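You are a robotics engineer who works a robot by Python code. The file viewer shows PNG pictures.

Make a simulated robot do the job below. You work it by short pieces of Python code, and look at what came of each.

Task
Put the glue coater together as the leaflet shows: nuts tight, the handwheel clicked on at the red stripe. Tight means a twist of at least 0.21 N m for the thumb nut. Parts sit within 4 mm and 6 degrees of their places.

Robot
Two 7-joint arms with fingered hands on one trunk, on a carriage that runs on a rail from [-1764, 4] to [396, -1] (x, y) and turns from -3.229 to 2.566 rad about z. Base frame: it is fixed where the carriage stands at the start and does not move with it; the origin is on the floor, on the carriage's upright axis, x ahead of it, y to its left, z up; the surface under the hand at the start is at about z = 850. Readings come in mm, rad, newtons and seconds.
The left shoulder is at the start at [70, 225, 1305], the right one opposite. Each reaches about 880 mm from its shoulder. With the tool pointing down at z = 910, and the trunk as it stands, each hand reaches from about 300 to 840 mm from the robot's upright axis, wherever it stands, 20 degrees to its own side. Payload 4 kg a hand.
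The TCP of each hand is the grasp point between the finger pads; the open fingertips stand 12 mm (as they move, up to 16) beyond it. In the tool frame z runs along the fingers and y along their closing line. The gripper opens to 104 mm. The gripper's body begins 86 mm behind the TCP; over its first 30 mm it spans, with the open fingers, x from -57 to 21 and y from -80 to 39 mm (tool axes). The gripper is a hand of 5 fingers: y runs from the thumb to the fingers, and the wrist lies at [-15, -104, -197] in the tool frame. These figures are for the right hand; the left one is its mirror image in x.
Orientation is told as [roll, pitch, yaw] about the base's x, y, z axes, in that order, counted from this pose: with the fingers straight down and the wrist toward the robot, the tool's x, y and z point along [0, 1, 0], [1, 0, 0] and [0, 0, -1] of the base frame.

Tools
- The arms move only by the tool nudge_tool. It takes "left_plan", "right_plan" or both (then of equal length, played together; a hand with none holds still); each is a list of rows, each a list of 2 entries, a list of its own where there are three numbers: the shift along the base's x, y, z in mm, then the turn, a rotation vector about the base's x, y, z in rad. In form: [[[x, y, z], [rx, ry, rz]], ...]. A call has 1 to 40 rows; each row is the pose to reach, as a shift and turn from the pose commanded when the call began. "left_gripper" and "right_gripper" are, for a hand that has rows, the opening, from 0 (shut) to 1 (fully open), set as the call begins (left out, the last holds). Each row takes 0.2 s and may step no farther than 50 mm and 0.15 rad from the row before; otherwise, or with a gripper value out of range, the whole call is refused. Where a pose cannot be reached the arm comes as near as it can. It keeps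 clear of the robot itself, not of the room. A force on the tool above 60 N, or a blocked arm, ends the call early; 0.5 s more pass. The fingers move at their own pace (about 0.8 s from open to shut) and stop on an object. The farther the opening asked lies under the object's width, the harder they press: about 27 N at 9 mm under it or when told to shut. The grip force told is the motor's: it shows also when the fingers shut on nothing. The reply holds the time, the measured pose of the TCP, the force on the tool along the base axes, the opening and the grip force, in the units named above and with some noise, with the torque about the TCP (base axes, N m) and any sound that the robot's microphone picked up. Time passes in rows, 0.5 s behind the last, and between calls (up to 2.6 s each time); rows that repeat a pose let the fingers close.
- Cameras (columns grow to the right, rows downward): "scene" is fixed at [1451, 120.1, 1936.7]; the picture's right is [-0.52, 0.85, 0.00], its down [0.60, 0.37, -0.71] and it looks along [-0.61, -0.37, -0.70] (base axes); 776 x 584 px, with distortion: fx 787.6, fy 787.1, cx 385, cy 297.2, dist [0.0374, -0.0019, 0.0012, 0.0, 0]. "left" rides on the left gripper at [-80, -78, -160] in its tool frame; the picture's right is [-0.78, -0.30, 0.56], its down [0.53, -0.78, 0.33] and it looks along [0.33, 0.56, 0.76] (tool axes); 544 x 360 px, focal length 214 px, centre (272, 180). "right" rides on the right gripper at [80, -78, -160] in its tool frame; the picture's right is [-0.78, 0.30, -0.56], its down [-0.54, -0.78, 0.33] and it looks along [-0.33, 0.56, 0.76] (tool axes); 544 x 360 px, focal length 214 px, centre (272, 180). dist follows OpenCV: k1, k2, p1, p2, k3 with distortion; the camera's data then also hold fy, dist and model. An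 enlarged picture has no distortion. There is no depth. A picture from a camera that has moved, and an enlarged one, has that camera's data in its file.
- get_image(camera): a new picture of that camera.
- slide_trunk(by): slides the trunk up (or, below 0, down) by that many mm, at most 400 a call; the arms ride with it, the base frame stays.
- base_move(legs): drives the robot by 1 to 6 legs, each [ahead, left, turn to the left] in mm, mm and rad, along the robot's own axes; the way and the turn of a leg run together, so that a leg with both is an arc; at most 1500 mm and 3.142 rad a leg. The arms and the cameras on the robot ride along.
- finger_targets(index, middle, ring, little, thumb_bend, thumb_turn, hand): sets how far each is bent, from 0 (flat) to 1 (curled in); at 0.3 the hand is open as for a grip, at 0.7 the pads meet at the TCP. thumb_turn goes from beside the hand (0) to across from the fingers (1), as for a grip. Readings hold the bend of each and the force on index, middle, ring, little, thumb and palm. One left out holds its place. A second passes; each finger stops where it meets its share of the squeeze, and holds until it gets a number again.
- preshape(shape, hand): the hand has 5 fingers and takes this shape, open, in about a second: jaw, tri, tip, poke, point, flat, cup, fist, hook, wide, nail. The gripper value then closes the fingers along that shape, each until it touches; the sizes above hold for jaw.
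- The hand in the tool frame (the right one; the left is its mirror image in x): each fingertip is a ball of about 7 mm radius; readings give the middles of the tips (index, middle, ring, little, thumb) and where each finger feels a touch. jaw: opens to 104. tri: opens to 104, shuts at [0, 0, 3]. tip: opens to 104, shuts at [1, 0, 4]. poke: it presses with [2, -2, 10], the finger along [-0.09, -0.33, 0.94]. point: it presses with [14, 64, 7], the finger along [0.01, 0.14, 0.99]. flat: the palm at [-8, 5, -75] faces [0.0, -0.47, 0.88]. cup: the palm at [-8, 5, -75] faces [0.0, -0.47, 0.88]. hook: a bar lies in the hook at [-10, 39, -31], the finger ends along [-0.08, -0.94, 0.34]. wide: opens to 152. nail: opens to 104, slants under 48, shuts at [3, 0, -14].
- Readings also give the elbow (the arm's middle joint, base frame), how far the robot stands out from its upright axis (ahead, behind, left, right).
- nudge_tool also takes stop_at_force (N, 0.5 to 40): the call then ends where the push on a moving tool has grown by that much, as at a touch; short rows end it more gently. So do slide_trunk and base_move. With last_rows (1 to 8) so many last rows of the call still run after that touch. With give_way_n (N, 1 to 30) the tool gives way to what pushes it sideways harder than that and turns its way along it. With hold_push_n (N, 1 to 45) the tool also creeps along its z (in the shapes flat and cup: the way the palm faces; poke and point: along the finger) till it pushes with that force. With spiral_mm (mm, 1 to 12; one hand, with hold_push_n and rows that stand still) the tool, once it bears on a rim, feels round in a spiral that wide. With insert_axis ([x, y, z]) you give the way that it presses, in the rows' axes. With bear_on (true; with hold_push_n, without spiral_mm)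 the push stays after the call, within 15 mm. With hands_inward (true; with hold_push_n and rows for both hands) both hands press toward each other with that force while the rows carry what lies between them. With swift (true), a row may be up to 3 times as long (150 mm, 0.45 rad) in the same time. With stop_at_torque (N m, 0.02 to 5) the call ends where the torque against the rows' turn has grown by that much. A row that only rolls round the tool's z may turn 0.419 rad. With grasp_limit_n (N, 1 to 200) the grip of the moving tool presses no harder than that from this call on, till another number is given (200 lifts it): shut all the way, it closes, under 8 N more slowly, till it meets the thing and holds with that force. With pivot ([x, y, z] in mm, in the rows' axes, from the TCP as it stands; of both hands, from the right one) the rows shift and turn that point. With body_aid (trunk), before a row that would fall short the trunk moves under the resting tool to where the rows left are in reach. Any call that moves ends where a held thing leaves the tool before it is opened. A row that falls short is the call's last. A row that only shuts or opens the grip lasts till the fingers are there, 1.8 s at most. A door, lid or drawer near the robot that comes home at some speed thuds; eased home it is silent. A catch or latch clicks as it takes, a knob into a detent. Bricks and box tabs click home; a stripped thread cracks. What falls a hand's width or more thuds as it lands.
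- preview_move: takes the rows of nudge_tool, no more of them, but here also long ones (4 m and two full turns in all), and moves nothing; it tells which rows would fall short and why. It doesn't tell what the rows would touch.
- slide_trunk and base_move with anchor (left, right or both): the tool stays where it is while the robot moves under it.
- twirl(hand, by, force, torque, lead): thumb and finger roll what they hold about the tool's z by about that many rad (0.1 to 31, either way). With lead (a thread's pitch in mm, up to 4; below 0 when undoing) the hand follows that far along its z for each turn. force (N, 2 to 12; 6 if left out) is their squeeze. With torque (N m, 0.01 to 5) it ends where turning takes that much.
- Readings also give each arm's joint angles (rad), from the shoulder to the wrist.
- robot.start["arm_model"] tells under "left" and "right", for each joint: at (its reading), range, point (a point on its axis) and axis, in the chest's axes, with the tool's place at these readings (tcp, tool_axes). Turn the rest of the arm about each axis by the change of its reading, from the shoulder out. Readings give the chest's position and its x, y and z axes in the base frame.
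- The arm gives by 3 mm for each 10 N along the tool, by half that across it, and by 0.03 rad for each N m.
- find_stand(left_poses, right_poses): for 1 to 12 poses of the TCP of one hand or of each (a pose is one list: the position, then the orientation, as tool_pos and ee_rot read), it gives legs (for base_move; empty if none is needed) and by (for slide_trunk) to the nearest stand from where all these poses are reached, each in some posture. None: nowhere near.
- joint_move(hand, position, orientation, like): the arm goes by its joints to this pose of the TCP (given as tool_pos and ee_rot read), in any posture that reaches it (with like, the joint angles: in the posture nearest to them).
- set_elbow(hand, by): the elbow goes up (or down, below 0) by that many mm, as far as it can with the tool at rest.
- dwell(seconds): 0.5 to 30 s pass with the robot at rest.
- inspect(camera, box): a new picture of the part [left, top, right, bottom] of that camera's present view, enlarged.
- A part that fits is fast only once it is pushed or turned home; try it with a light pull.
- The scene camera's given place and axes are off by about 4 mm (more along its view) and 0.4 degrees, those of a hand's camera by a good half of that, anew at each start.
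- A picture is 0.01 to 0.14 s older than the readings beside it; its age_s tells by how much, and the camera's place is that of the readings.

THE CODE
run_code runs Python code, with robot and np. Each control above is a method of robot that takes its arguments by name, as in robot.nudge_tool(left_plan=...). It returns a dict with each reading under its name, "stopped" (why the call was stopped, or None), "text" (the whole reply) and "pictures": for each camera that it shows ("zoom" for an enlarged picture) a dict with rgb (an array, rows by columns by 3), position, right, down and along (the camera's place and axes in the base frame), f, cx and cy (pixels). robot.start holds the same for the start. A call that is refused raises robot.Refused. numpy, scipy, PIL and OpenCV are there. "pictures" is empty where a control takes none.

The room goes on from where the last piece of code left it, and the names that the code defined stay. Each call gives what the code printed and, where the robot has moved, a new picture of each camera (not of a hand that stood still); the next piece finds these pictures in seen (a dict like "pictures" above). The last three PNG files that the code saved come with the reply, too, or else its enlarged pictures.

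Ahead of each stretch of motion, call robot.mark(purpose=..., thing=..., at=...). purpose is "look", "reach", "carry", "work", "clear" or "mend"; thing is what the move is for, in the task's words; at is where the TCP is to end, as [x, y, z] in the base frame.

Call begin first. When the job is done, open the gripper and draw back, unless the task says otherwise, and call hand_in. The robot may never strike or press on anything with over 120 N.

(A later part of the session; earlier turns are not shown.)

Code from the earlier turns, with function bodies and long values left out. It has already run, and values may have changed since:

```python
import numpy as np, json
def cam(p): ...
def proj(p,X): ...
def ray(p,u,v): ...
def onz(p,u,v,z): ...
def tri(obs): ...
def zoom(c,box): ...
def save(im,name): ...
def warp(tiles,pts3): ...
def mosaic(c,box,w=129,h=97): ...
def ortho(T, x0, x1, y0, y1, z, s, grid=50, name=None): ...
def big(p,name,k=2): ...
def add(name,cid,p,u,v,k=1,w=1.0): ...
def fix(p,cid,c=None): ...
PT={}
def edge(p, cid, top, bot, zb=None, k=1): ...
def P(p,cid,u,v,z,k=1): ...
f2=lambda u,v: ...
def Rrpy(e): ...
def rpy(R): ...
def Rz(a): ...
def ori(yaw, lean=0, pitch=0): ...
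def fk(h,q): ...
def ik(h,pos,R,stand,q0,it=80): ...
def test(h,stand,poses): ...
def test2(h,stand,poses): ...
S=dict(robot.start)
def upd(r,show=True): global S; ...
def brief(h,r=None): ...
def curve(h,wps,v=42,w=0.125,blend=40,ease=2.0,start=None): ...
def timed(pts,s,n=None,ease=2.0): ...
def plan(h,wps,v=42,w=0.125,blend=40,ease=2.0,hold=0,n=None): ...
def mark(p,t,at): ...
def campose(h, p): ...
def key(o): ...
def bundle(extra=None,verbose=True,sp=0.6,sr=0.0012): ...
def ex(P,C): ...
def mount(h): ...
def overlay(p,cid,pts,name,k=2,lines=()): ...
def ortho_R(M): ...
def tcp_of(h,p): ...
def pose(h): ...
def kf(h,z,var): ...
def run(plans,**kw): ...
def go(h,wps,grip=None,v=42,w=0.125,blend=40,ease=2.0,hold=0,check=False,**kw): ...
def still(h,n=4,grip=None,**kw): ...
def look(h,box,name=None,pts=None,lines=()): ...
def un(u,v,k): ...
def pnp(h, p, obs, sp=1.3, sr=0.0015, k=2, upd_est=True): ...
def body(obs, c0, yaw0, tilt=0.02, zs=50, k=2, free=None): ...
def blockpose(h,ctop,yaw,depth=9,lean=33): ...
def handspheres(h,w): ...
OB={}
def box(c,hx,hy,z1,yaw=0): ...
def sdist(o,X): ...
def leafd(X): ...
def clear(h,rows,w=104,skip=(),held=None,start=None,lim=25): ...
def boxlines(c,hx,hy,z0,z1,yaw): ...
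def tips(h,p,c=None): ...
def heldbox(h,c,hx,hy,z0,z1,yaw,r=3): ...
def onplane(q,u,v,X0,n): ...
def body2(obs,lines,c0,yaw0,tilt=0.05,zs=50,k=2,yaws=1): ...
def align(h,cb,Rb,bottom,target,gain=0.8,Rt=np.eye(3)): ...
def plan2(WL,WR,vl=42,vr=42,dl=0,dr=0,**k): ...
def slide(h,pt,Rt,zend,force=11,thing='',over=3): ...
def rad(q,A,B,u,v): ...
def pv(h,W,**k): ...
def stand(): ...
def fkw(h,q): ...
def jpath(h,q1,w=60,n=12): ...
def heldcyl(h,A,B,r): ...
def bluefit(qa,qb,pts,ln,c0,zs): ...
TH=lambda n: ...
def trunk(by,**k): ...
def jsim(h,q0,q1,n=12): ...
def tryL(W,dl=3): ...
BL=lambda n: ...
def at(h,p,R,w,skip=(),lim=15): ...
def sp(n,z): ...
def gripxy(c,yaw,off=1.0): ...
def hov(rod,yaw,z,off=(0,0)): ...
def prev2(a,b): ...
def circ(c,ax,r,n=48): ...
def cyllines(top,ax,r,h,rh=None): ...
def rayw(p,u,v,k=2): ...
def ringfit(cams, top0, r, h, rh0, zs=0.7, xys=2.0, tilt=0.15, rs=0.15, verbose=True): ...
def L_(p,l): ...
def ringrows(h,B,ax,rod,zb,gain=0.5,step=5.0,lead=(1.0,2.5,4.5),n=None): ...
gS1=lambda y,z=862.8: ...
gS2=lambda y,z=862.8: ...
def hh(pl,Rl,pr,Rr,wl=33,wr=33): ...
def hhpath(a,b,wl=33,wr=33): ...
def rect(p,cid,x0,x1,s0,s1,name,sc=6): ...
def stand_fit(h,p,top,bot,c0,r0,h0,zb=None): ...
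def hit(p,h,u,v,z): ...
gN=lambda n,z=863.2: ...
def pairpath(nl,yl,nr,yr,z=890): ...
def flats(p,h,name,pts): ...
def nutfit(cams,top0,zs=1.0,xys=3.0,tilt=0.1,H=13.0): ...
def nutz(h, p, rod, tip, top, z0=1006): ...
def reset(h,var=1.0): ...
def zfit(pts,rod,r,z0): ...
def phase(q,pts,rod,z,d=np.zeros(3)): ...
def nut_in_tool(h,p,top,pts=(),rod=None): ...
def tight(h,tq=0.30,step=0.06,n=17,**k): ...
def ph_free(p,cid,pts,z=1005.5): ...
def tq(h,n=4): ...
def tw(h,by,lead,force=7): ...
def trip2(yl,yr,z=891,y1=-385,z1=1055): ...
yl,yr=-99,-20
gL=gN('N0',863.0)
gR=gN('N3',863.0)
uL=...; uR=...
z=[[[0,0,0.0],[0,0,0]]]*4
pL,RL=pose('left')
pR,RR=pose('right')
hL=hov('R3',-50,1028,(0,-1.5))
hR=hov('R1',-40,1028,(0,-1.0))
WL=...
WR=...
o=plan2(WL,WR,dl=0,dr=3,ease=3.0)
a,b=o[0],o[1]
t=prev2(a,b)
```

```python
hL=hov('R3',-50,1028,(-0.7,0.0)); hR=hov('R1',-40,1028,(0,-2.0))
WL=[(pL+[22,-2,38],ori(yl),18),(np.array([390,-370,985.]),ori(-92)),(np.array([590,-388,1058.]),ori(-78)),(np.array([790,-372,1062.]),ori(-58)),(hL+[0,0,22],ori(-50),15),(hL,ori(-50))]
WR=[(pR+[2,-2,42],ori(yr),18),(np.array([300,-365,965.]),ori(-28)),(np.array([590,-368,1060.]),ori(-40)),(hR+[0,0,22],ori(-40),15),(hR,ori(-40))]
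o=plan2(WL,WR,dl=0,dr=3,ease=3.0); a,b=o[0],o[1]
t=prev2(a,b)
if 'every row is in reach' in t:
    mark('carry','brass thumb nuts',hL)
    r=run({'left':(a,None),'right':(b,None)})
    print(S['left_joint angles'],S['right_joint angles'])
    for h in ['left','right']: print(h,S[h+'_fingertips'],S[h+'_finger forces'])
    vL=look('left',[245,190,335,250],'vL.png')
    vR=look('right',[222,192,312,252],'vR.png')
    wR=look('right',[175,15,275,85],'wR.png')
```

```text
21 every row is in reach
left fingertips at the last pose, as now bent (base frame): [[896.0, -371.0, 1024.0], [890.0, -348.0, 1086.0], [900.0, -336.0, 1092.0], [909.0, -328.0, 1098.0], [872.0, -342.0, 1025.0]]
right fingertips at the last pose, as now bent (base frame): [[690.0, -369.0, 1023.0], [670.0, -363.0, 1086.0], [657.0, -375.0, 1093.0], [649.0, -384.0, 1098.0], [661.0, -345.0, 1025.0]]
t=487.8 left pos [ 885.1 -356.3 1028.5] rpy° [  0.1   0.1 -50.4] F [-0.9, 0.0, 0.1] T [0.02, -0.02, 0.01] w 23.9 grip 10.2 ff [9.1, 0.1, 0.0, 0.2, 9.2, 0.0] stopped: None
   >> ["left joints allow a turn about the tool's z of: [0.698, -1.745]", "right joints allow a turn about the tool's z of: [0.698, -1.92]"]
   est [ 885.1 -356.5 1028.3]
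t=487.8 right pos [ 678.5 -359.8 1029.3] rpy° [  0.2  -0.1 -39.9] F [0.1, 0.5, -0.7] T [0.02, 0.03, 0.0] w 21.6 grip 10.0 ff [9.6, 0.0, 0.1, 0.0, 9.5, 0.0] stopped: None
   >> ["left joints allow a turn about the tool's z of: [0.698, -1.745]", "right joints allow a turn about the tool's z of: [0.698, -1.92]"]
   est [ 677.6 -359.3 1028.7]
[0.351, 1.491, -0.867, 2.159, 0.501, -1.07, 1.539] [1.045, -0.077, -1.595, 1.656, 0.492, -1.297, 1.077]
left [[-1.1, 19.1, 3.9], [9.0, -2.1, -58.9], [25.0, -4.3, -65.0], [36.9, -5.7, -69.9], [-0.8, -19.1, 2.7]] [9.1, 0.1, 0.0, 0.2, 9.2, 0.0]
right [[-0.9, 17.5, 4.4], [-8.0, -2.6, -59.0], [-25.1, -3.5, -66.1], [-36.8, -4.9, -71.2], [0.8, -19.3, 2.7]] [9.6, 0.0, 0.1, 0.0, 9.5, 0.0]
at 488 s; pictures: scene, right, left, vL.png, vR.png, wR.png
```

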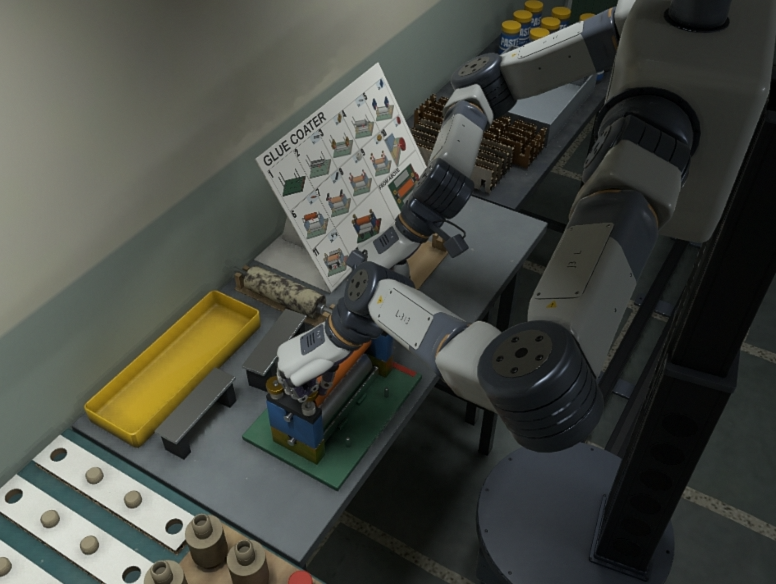

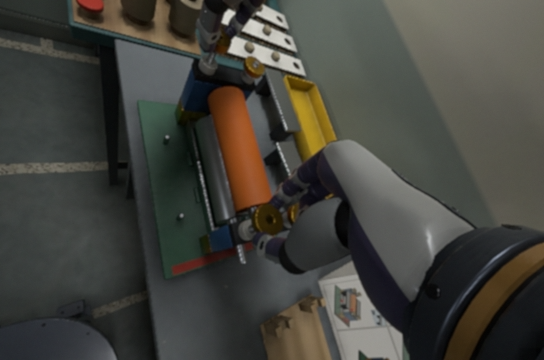

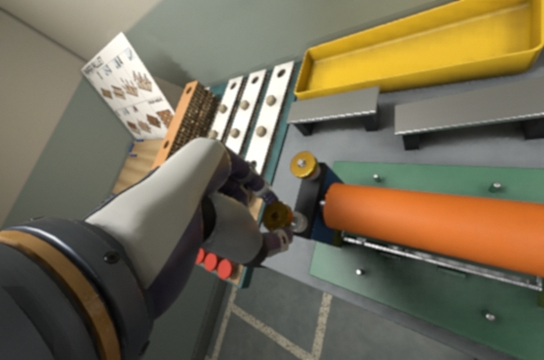

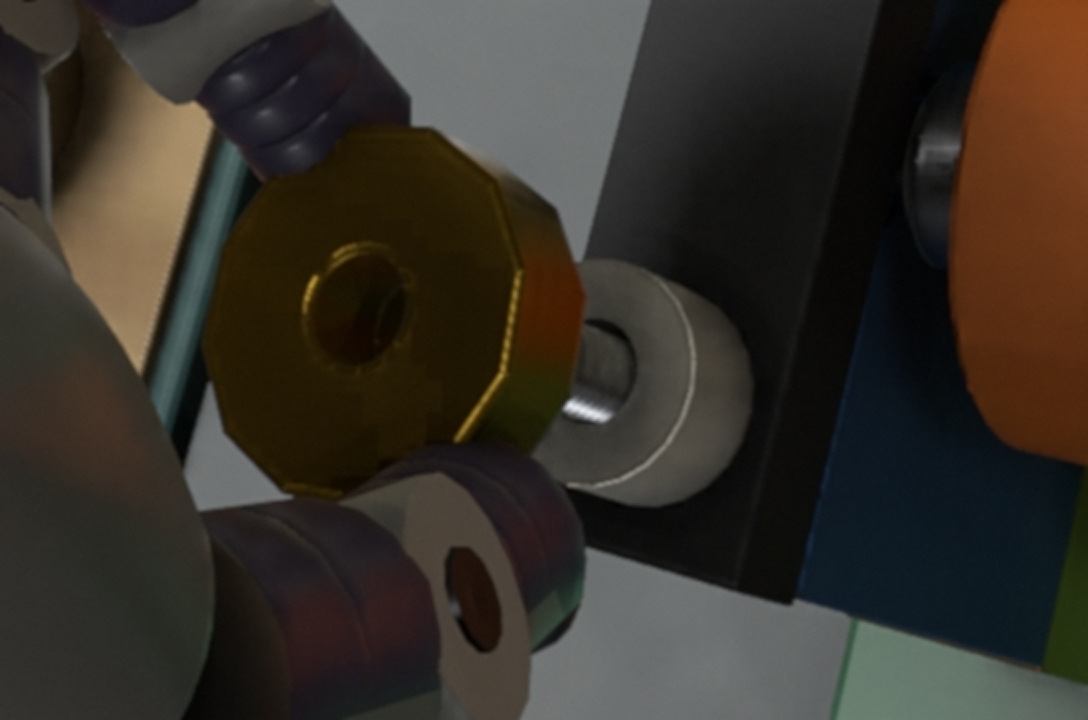

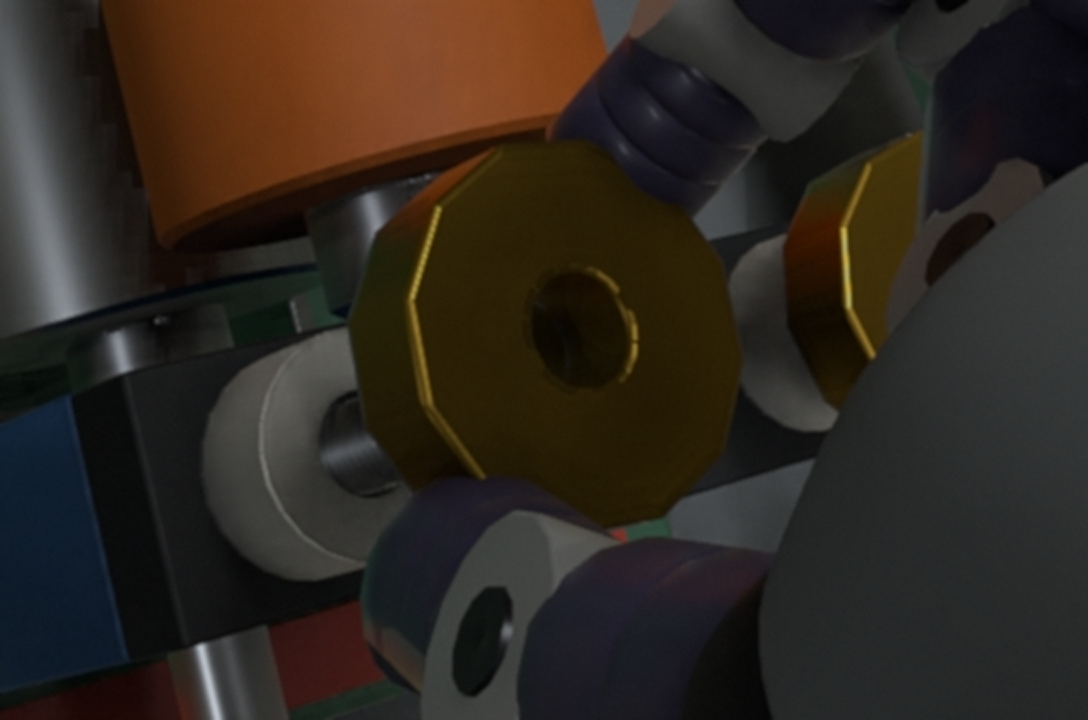

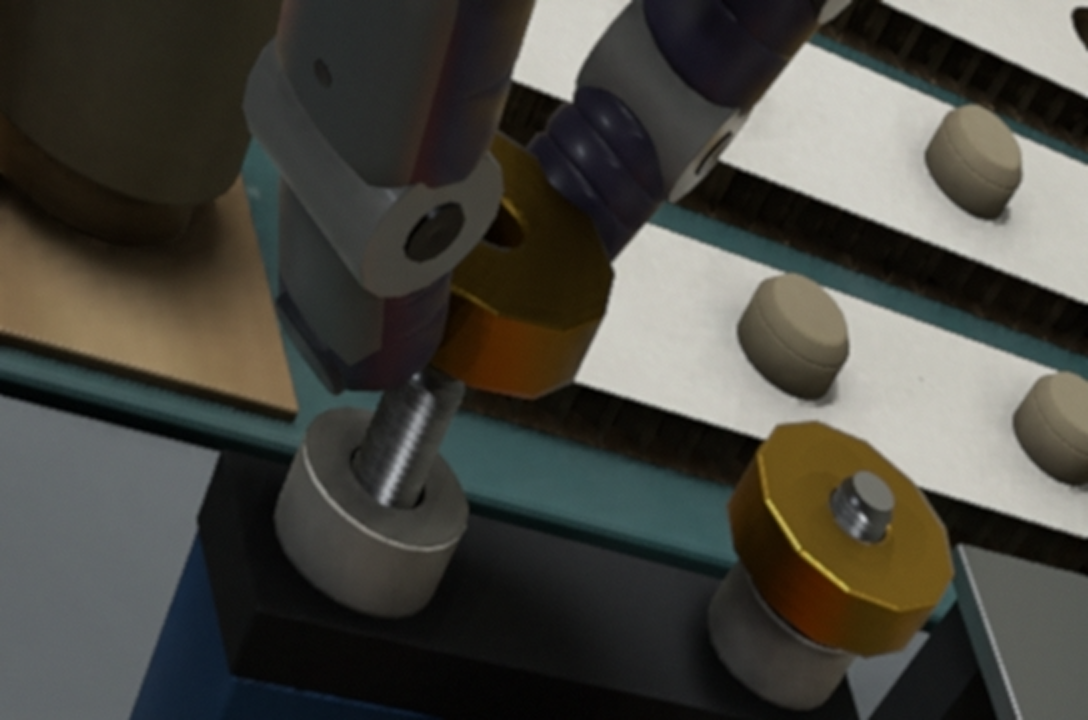

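```python
uL=look('left',[270,150,400,290],'uL.png')
uR=look('right',[140,120,290,270],'uR.png')
```

```text
at 488 s; pictures: uL.png, uR.png
```

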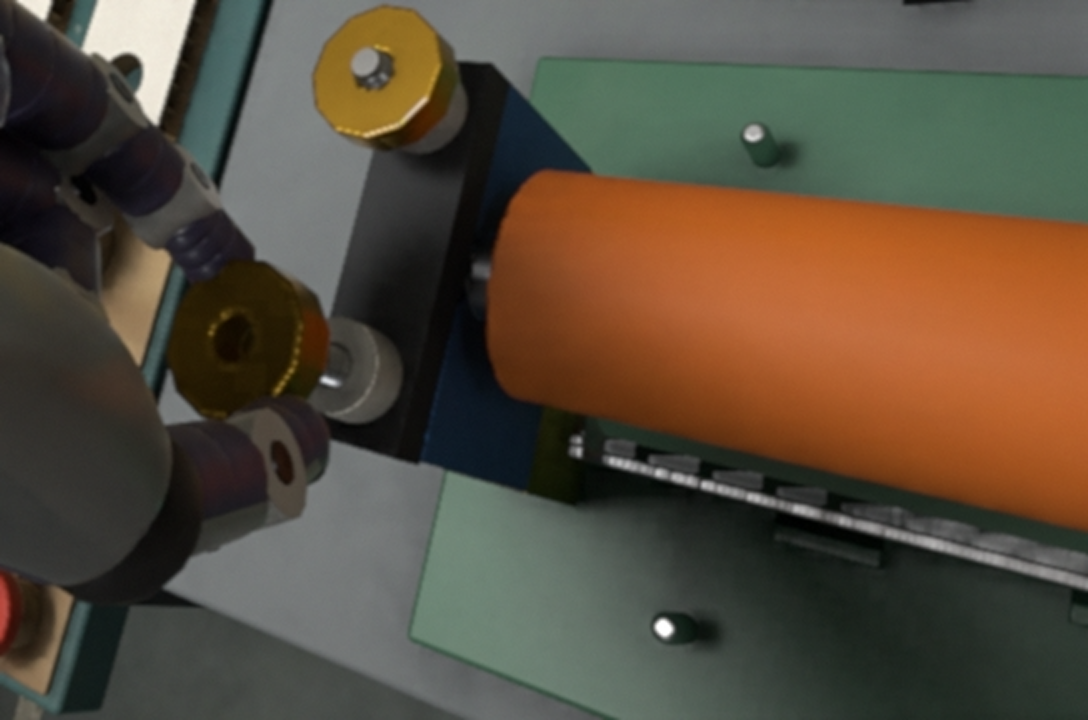

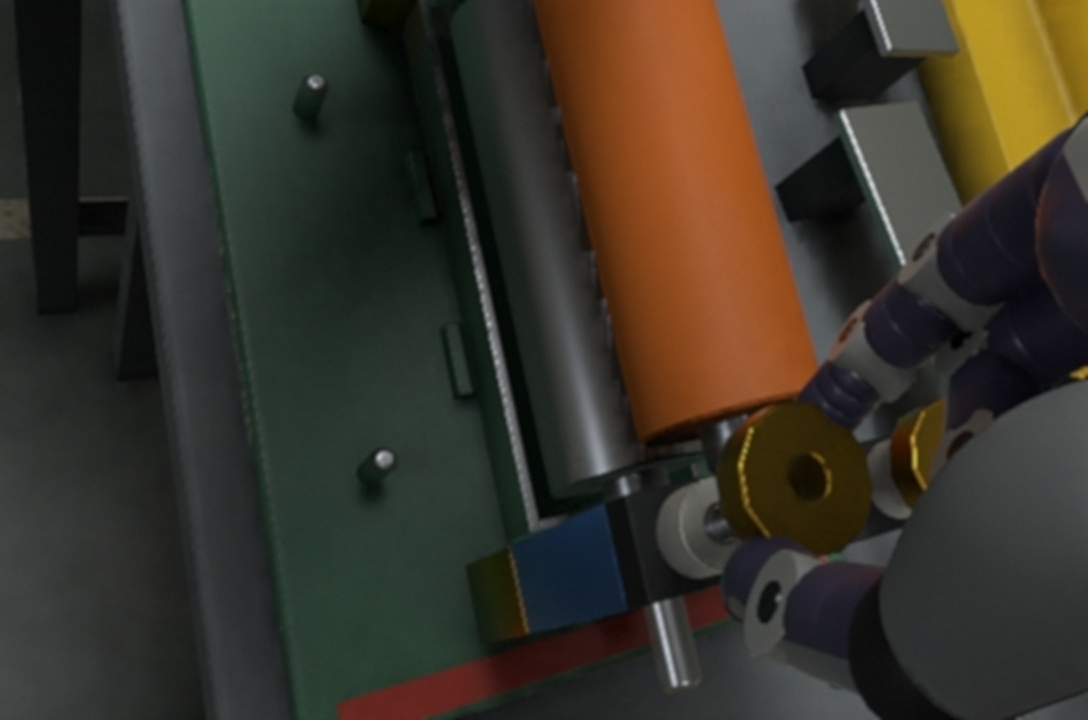

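```python
camL=dict(cid='left',pts=[(uL,'R4t',365,63),(uL,'D4t',753,132),(uL,'D3t',664,628)],rods=[(vL,'R3',590,326),(vL,'R3',580,418)],
  top=L_(vL,[(431,127),(497,179),(524,271),(507,374),(283,492),(223,430),(203,343),(222,248)]),bot=L_(vL,[(557,208),(587,295),(571,394)]))
ptsR=[(uR,'D3t',315,82),(uR,'D1t',384,459),(wR,'R4t',873,491)]
rodsR=[(wR,'R3',383,398),(wR,'R3',360,455),(wR,'R3',458,412),(wR,'R3',428,475),(vR,'R1',345,402),(vR,'R1',385,491)]
camR2=dict(cid='right',pts=ptsR,rods=rodsR,top=L_(wR,[(613,268),(603,317),(558,331),(496,313)]),bot=L_(wR,[(573,382),(531,399),(467,385)]))
camR=dict(cid='right',pts=ptsR,rods=rodsR,top=L_(vR,[(499,143),(587,140),(720,258),(741,357),(724,451),(667,516),(424,404),(407,301),(435,205)]),bot=L_(vR,[(378,231),(349,323),(367,424)]))
pL,RL=pose('left'); pR,RR=pose('right'); print(pL,pR)
TL,aL,BL_=nutfit([camL],pL+[0,0,0.7],H=14)
TL,aL,BL_=nutfit([camL,camR2],pL+[0,0,0.7],H=14)
TR,aR,BR_=nutfit([camR],pR+[0,0,0.6],H=14)
print(PT['R3t'],PT['R1t'])
for h,T in [('left',TL),('right',TR)]:
    t,Rr=tcp_of(h,vL if h=='left' else vR); print(h,t,np.round((T-t)@Rr,2))
```

```text
[ 885.105 -356.535 1028.277] [ 677.613 -359.26  1028.713]
top [ 885.14 -355.88 1028.62] hub [ 884.85 -355.88 1014.63] tilt° [1.2 0. ] r 14.97 sd [0.63 0.2  0.86 0.02 0.02] rms 0.43 max 1.9
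  cam left [-0.55 -0.03 -0.08] [-0.7  0.5 -0.1]
top [ 885.11 -355.79 1029.  ] hub [ 884.81 -355.92 1015.  ] tilt° [1.2 0.5] r 14.95 sd [0.41 0.18 0.46 0.01 0.01] rms 0.69 max 2.3
  cam left [-0.4   0.05  0.18] [-0.7  1.  -0.4]
  cam right [ 0.78  1.19 -1.89] [-0.7  1.2  2.3]
top [ 678.12 -357.72 1028.44] hub [ 678.08 -357.91 1014.44] tilt° [0.2 0.8] r 14.94 sd [0.2  0.72 0.93 0.02 0.02] rms 0.73 max 2.1
  cam right [ 0.98  1.25 -1.35] [-0.5  2.2  2.2]
[ 884.575 -357.275 1009.775] [ 675.003 -357.319 1009.785]
left [ 884.663 -355.526 1028.509] [ 0.18  0.49 -0.49]
right [ 677.811 -360.123 1028.55 ] [ 2.04 -1.31  0.11]
at 488 s; pictures: none, as the robot has not moved
```

```python
BLm=np.array([884.8,-355.9,1015.0]); BRm=np.array([678.1,-358.1,1014.2])
a=ringrows('left',BLm,aL,'R3',994.5,n=10,lead=(0.3,1.2,3.0),gain=0.3); b=ringrows('right',BRm,aR,'R1',994.5,n=10,lead=(0.2,0.9,2.4),gain=0.0)
t=prev2(a,b)
mark('carry','brass thumb nuts',pose('left')[0]+a[-1][0])
r=run({'left':(a,None),'right':(b,None)},stop_at_force=2.5)
for h in ['left','right']: print(h,S[h+'_fingertips'],S[h+'_finger forces'])
vL=look('left',[245,190,335,250],'vL.png')
vR=look('right',[222,192,312,252],'vR.png')
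```

```text
10 every row is in reach
left fingertips at the last pose, as now bent (base frame): [[896.0, -372.0, 1004.0], [890.0, -350.0, 1067.0], [900.0, -338.0, 1073.0], [909.0, -329.0, 1078.0], [871.0, -343.0, 1005.0]]
right fingertips at the last pose, as now bent (base frame): [[687.0, -369.0, 1004.0], [667.0, -362.0, 1067.0], [655.0, -375.0, 1074.0], [647.0, -383.0, 1079.0], [660.0, -344.0, 1005.0]]
t=490.3 left pos [ 884.9 -357.8 1013.5] rpy° [  0.5   0.1 -49.8] F [0.1, 0.4, 0.1] T [0.01, -0.01, -0.01] w 23.9 grip 10.5 ff [9.4, 0.0, 0.0, 0.1, 9.4, 0.1] stopped: stopped in row 10 (right hand): the force on the tool changed by as much as was asked; the commanded pose now lies on the row's line, as far along as the tool got
   >> ["left joints allow a turn about the tool's z of: [0.698, -1.745]", "right joints allow a turn about the tool's z of: [0.698, -1.92]", "stopped in row 10 (right hand): the force on the tool changed by as much as was asked; the commanded pose now lies on the row's line, as far along as the tool got"]
   est [ 884.9 -357.8 1013.5]
t=490.3 right pos [ 673.9 -358.3 1014.2] rpy° [  0.2  -0.1 -39.9] F [0.8, -1.3, -0.9] T [-0.02, -0.01, -0.01] w 22.3 grip 9.9 ff [10.3, 0.0, 0.0, 0.0, 8.6, 0.0] stopped: stopped in row 10 (right hand): the force on the tool changed by as much as was asked; the commanded pose now lies on the row's line, as far along as the tool got
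   >> ["left joints allow a turn about the tool's z of: [0.698, -1.745]", "right joints allow a turn about the tool's z of: [0.698, -1.92]", "stopped in row 10 (right hand): the force on the tool changed by as much as was asked; the commanded pose now lies on the row's line, as far along as the tool got"]
   est [ 673.9 -358.3 1014.2]
left [[-1.1, 19.1, 3.9], [9.0, -2.1, -58.9], [25.0, -4.3, -65.0], [36.9, -5.7, -69.9], [-0.8, -19.1, 2.7]] [9.4, 0.0, 0.0, 0.1, 9.4, 0.1]
right [[0.9, 17.2, 4.1], [-8.0, -2.6, -59.0], [-25.1, -3.5, -66.1], [-36.8, -4.9, -71.2], [0.0, -20.2, 2.8]] [10.3, 0.0, 0.0, 0.0, 8.6, 0.0]
at 490 s; pictures: scene, right, left, vL.png, vR.png
```

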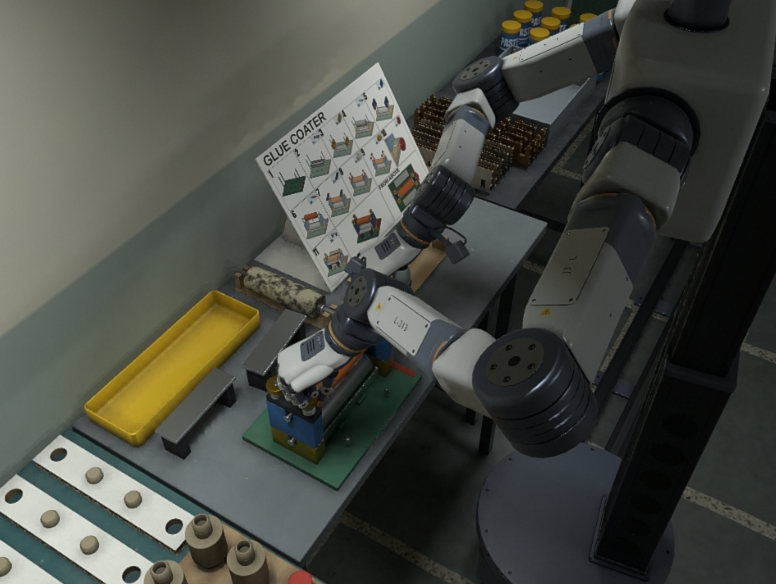

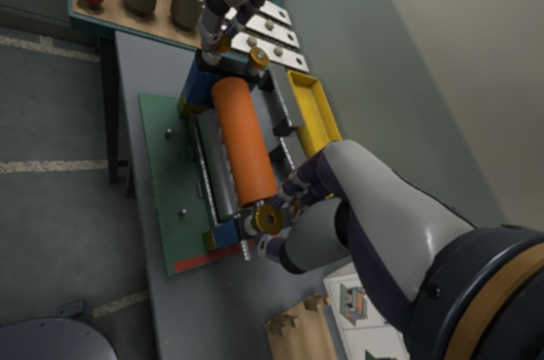

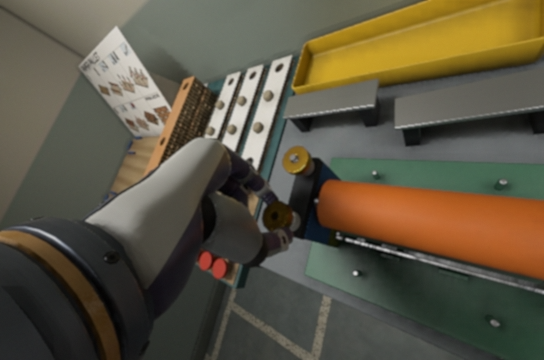

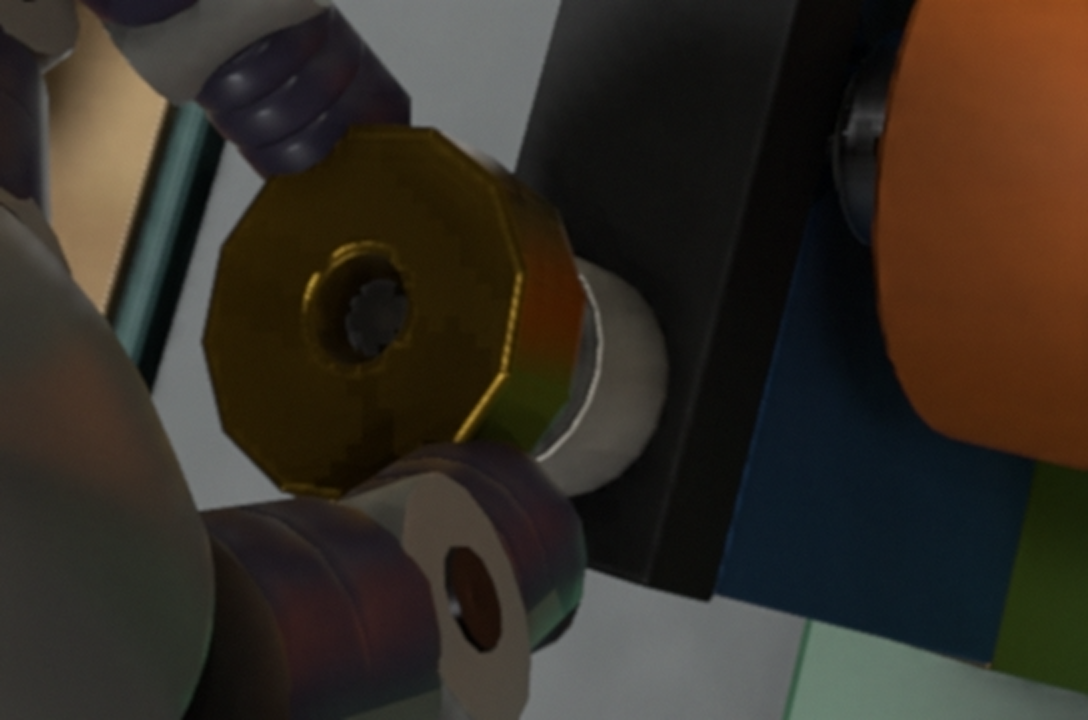

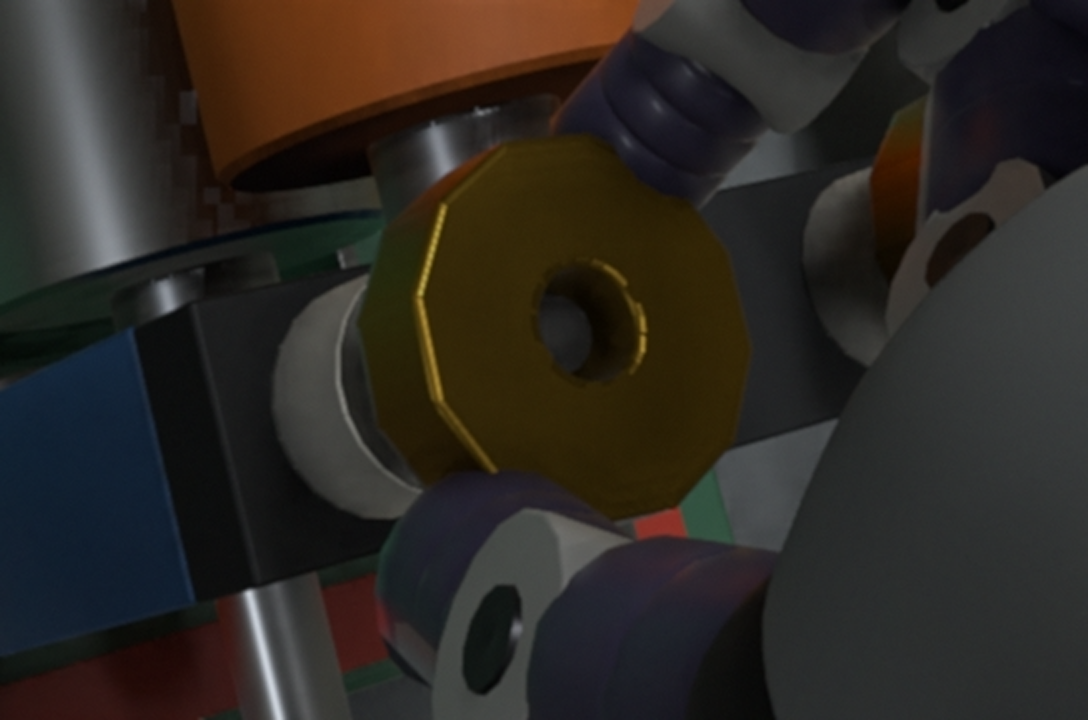

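```python
a=[[[0,0,-1.1*i],[0,0,0]] for i in range(1,6)]; b=[[[0.1*i,-0.15*i,-1.25*i],[0,0,0]] for i in range(1,6)]
mark('carry','brass thumb nuts',pose('left')[0]+[0,0,-4])
r=run({'left':(a,None),'right':(b,None)},stop_at_force=4)
for h in ['left','right']: print(h,S[h+'_fingertips'],S[h+'_finger forces'])
vL=look('left',[245,190,335,250],'vL.png')
vR=look('right',[222,192,312,252],'vR.png')
```

```text
t=491.6 left pos [ 884.8 -358.1 1009.1] rpy° [  0.5  -0.2 -49.8] F [1.7, -1.0, 1.5] T [-0.01, -0.02, -0.02] w 23.9 grip 10.3 ff [10.8, 0.0, 0.1, 0.1, 8.5, 0.0] stopped: None
   >> ["left joints allow a turn about the tool's z of: [0.698, -1.745]", "right joints allow a turn about the tool's z of: [0.698, -1.92]"]
   est [ 884.8 -358.  1008.5]
t=491.6 right pos [ 673.5 -359.6 1009.4] rpy° [  0.2  -0.1 -39.9] F [-1.0, -0.6, 1.1] T [-0.04, -0.04, -0.02] w 22.3 grip 10.1 ff [9.7, 0.0, 0.0, 0.0, 9.7, 0.0] stopped: None
   >> ["left joints allow a turn about the tool's z of: [0.698, -1.745]", "right joints allow a turn about the tool's z of: [0.698, -1.92]"]
   est [ 673.9 -359.3 1008.7]
left [[-1.1, 19.1, 3.9], [9.0, -2.1, -58.9], [25.0, -4.3, -65.0], [36.9, -5.7, -69.9], [-0.8, -19.1, 2.7]] [10.8, 0.0, 0.1, 0.1, 8.5, 0.0]
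right [[0.6, 17.3, 4.3], [-8.0, -2.6, -59.0], [-25.1, -3.5, -66.1], [-36.8, -4.9, -71.2], [0.0, -20.2, 2.8]] [9.7, 0.0, 0.0, 0.0, 9.7, 0.0]
at 492 s; pictures: scene, right, left, vL.png, vR.png
```

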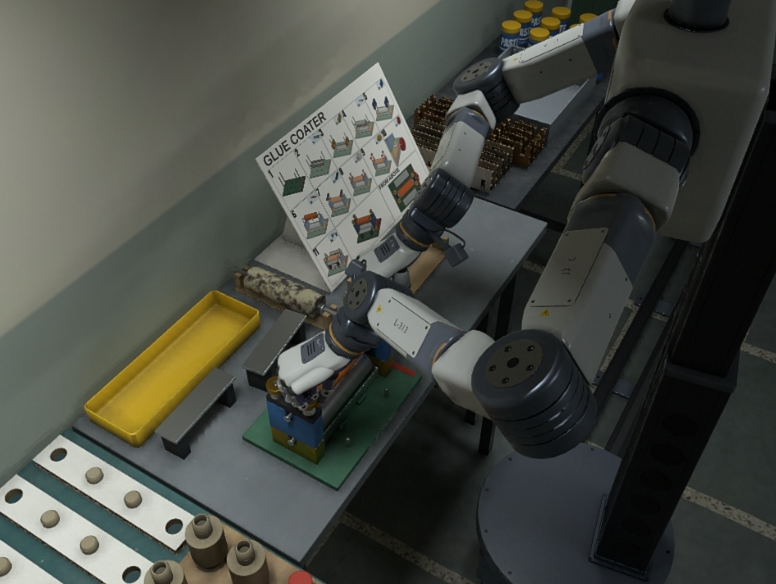

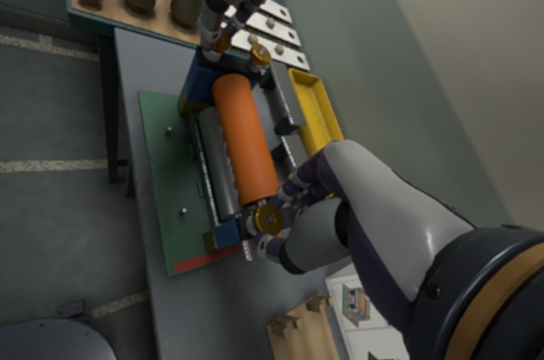

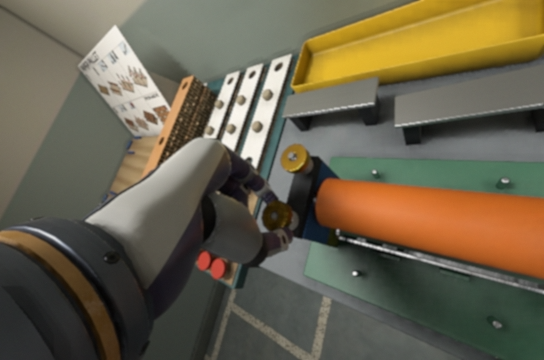

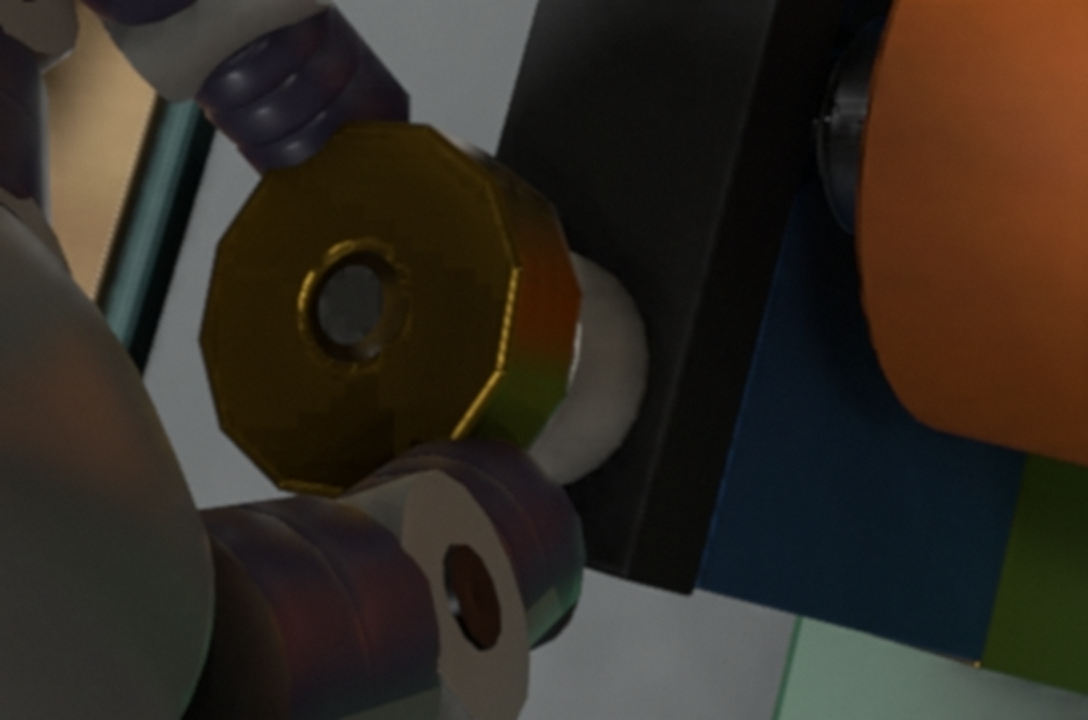

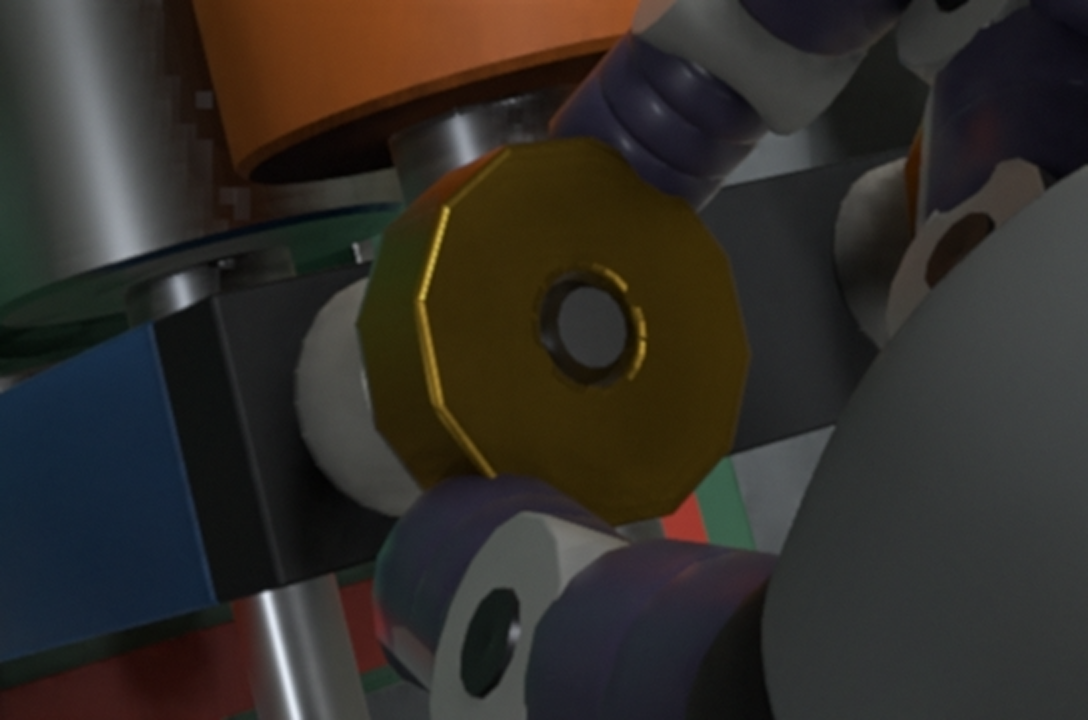

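```python
r=tw('right',19.5,1.45,force=7)
vR=look('right',[222,192,312,252],'vR.png')
r=tw('left',19.5,1.45,force=7)
vL=look('left',[245,190,335,250],'vL.png')
wR=look('right',[175,15,275,85],'wR.png')
```

```text
time: 570.5
right_tool_pos: [667.5, -355.4, 1005.6]
right_ee_rot: [0.002, -0.009, -1.055]
right_wrist_force: [0.0, -0.4, -0.7]
right_mean force: [-2.14, -0.67, 0.07]
right_torque: [-0.05, 0.0, 0.01]
right_width: 53.3
right_gripper_force: 0.0
right_finger forces: [0.1, 0.0, 0.2, 0.0, 0.0, 0.0]
right_fingertips: [[-0.5, 33.9, 4.2], [-9.2, -4.4, -47.8], [-24.9, -7.2, -55.9], [-36.0, -8.4, -61.7], [0.0, -34.5, 2.5]]
right_joint angles: [0.757, -0.145, -1.45, 1.62, 0.136, -1.566, 1.196]
fingers rolled: 19.286
strokes: 26
time: 629.8
left_tool_pos: [884.6, -356.8, 1005.1]
left_ee_rot: [0.009, -0.001, -0.87]
left_wrist_force: [0.3, -0.3, 1.0]
left_torque: [0.02, 0.02, 0.04]
left_width: 27.5
left_gripper_force: 0.0
left_finger forces: [0.0, 0.1, 0.0, 0.0, 0.0, 0.0]
left_fingertips: [[-8.2, 20.7, 4.4], [9.3, -3.3, -50.6], [24.7, -6.1, -58.0], [36.0, -6.7, -65.0], [8.3, -19.3, 1.8]]
left_joint angles: [0.326, 1.436, -0.885, 2.119, 0.44, -1.077, 1.559]
fingers rolled: 19.024
strokes: 30
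at 630 s; pictures: scene, right, left, vR.png, vL.png, wR.png
```

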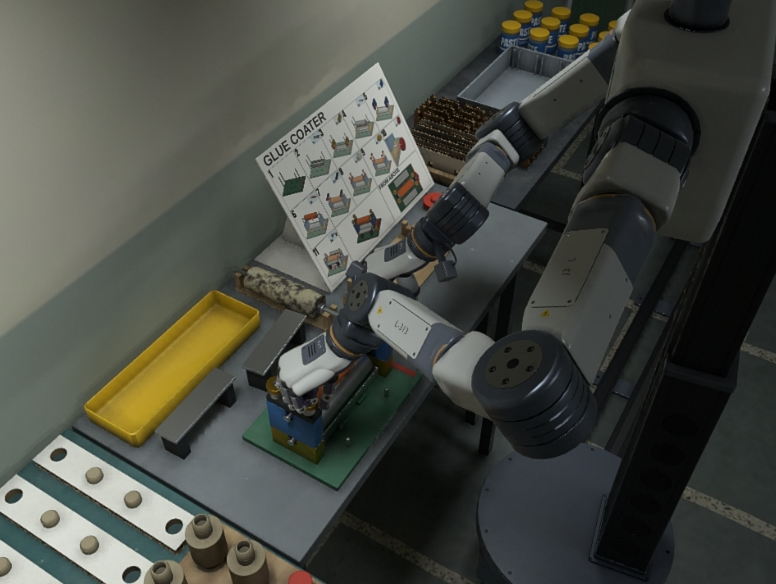

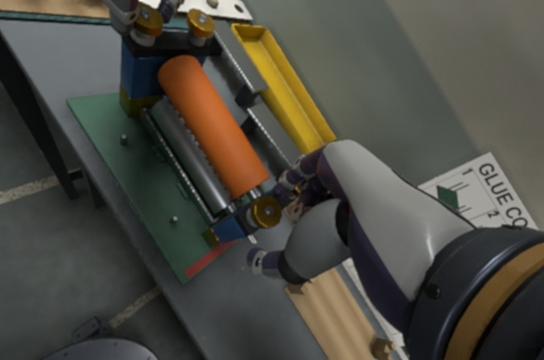

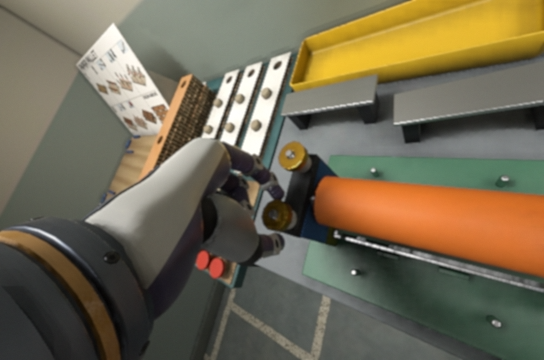

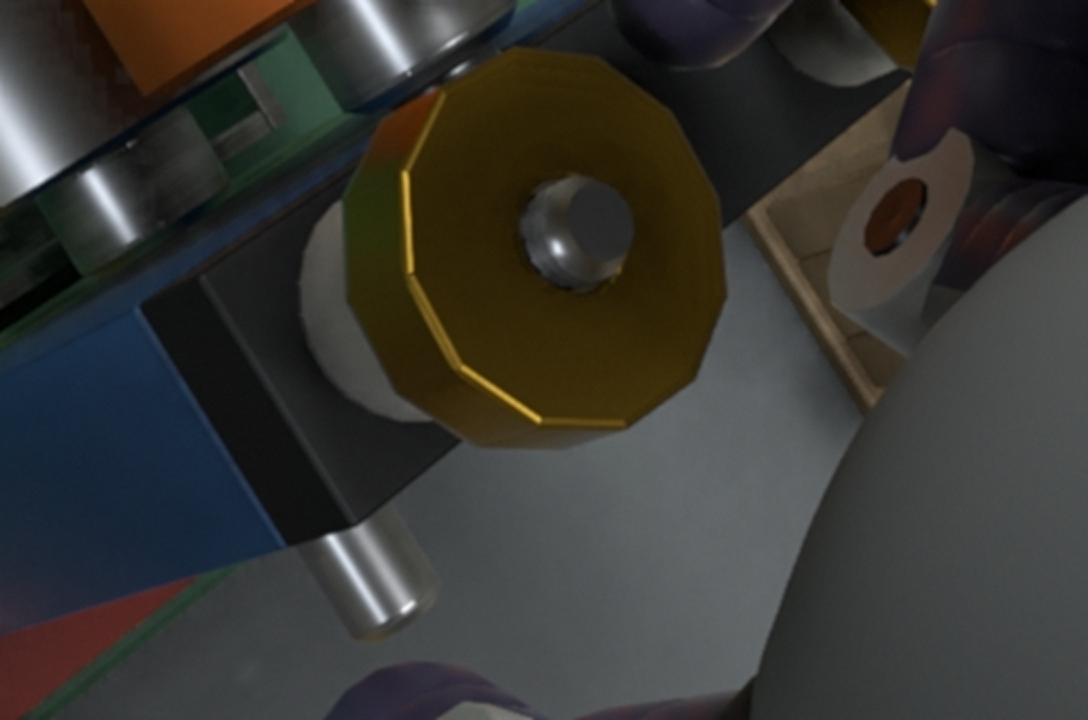

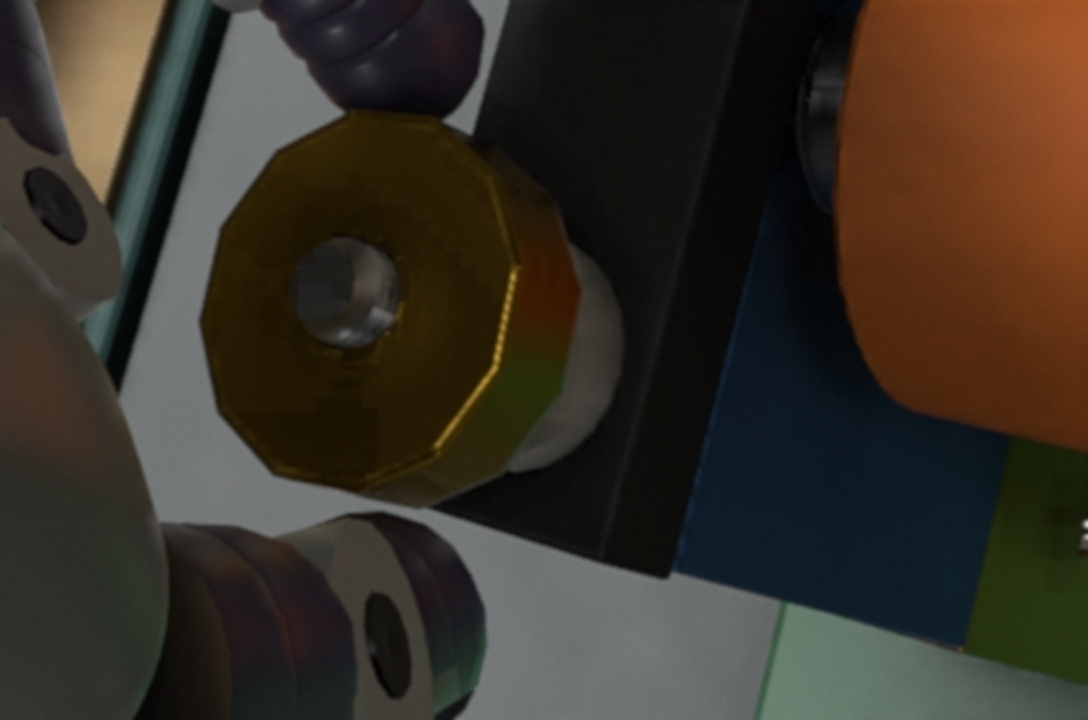

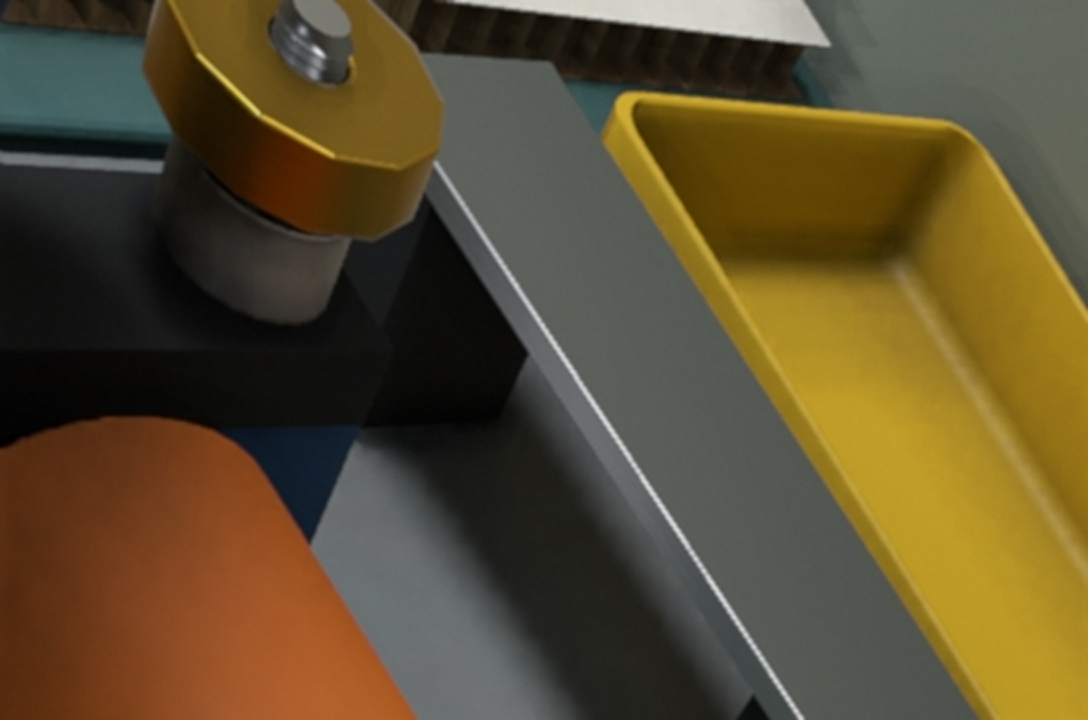

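```python
top=[(518,47),(597,56),(668,108),(718,198),(727,293),(698,377),(627,428),(538,425),(458,368),(405,275),(400,172),(440,90)]
nutz('right',vR,'R1',(601,219),top); p1=ph_free(vR,'right',top)
top=[(352,110),(437,116),(495,174),(519,268),(501,369),(440,455),(358,492),(274,474),(218,412),(200,321),(220,228),(277,149)]
nutz('left',vL,'R3',(324,283),top); p3=ph_free(vL,'left',top)
OB['NR1']=('cyl',np.array(PT['R1t'][:2]),15,1006); OB['NR3']=('cyl',np.array(PT['R3t'][:2]),15,1006)
print(robot.preview_move(left_plan=[[[0,0,0],[0,0,0]]],right_plan=[[[0,0,0],[0,0,0]]])['text'])
for h in ['left','right']:
    p,R=pose(h); print(np.round(p+np.array(S[h+'_fingertips'])@R.T,0)[[0,4]].tolist())
for h,n in [('left','R3'),('right','R1'),('right','R2')]:
    for y in (-5,-20,-35,-50,-65,-80):
        print(h,n,y,end=' '); at(h,np.r_[PT[n+'t'][:2],1004.3],ori(y),42,skip=(n,'N'+n,'Gfar','Gnear'),lim=12)
```

```text
nut top [1005.7    15.03] below tip 4.09 res 0.21
centre [ 676.1  -357.64   15.03] flats 25.9
nut top [1005.95   14.98] below tip 3.83 res 0.25
centre [ 884.69 -358.47   15.  ] flats 4.4
every row is in reach
left fingertips at the last pose, as now bent (base frame): [[891.0, -378.0, 1001.0], [889.0, -349.0, 1056.0], [899.0, -337.0, 1063.0], [907.0, -329.0, 1070.0], [878.0, -336.0, 1002.0]]
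right fingertips at the last pose, as now bent (base frame): [[684.0, -385.0, 1002.0], [658.0, -356.0, 1053.0], [642.0, -361.0, 1060.0], [632.0, -366.0, 1067.0], [650.0, -325.0, 1002.0]]
[[892.0, -378.0, 1001.0], [879.0, -337.0, 1003.0]]
[[684.0, -385.0, 1002.0], [650.0, -325.0, 1003.0]]
left R3 -5 clearance {'orange': (7.3, 'row1.0', (0, -28, 3))}
left R3 -20 clearance {'orange': (11.3, 'row1.0', (0, -28, 3))}
left R3 -35 clearance {}
left R3 -50 clearance {}
left R3 -65 clearance {'NR4': (9.3, 'row0.0', (-7, 28, 4))}
left R3 -80 clearance {'NR4': (8.5, 'row1.0', (-7, 28, 4))}
right R1 -5 clearance {'orange': (5.8, 'row1.0', (-10, 28, 4))}
right R1 -20 clearance {'orange': (5.9, 'row1.0', (7, 28, 4))}
right R1 -35 clearance {'orange': (5.8, 'row1.0', (7, 28, 4))}
right R1 -50 clearance {'orange': (5.9, 'row0.0', (7, 28, 4)), 'NR2': (10.7, 'row1.0', (-10, 28, 4))}
right R1 -65 clearance {'orange': (7.4, 'row0.0', (7, 28, 4)), 'NR2': (7.4, 'row0.0', (-10, 28, 4))}
right R1 -80 clearance {'orange': (11.2, 'row1.0', (7, 28, 4)), 'NR2': (8.0, 'row1.0', (-10, 28, 4))}
right R2 -5 clearance {'orange': (5.8, 'row1.0', (7, 28, 4))}
right R2 -20 clearance {'orange': (7.3, 'row0.0', (7, 28, 4))}
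right R2 -35 clearance {'orange': (11.6, 'row0.0', (7, 28, 4))}
right R2 -50 clearance {}
right R2 -65 clearance {}
right R2 -80 clearance {'NR1': (8.7, 'row0.0', (0, -28, 3))}
at 630 s; pictures: scene
```

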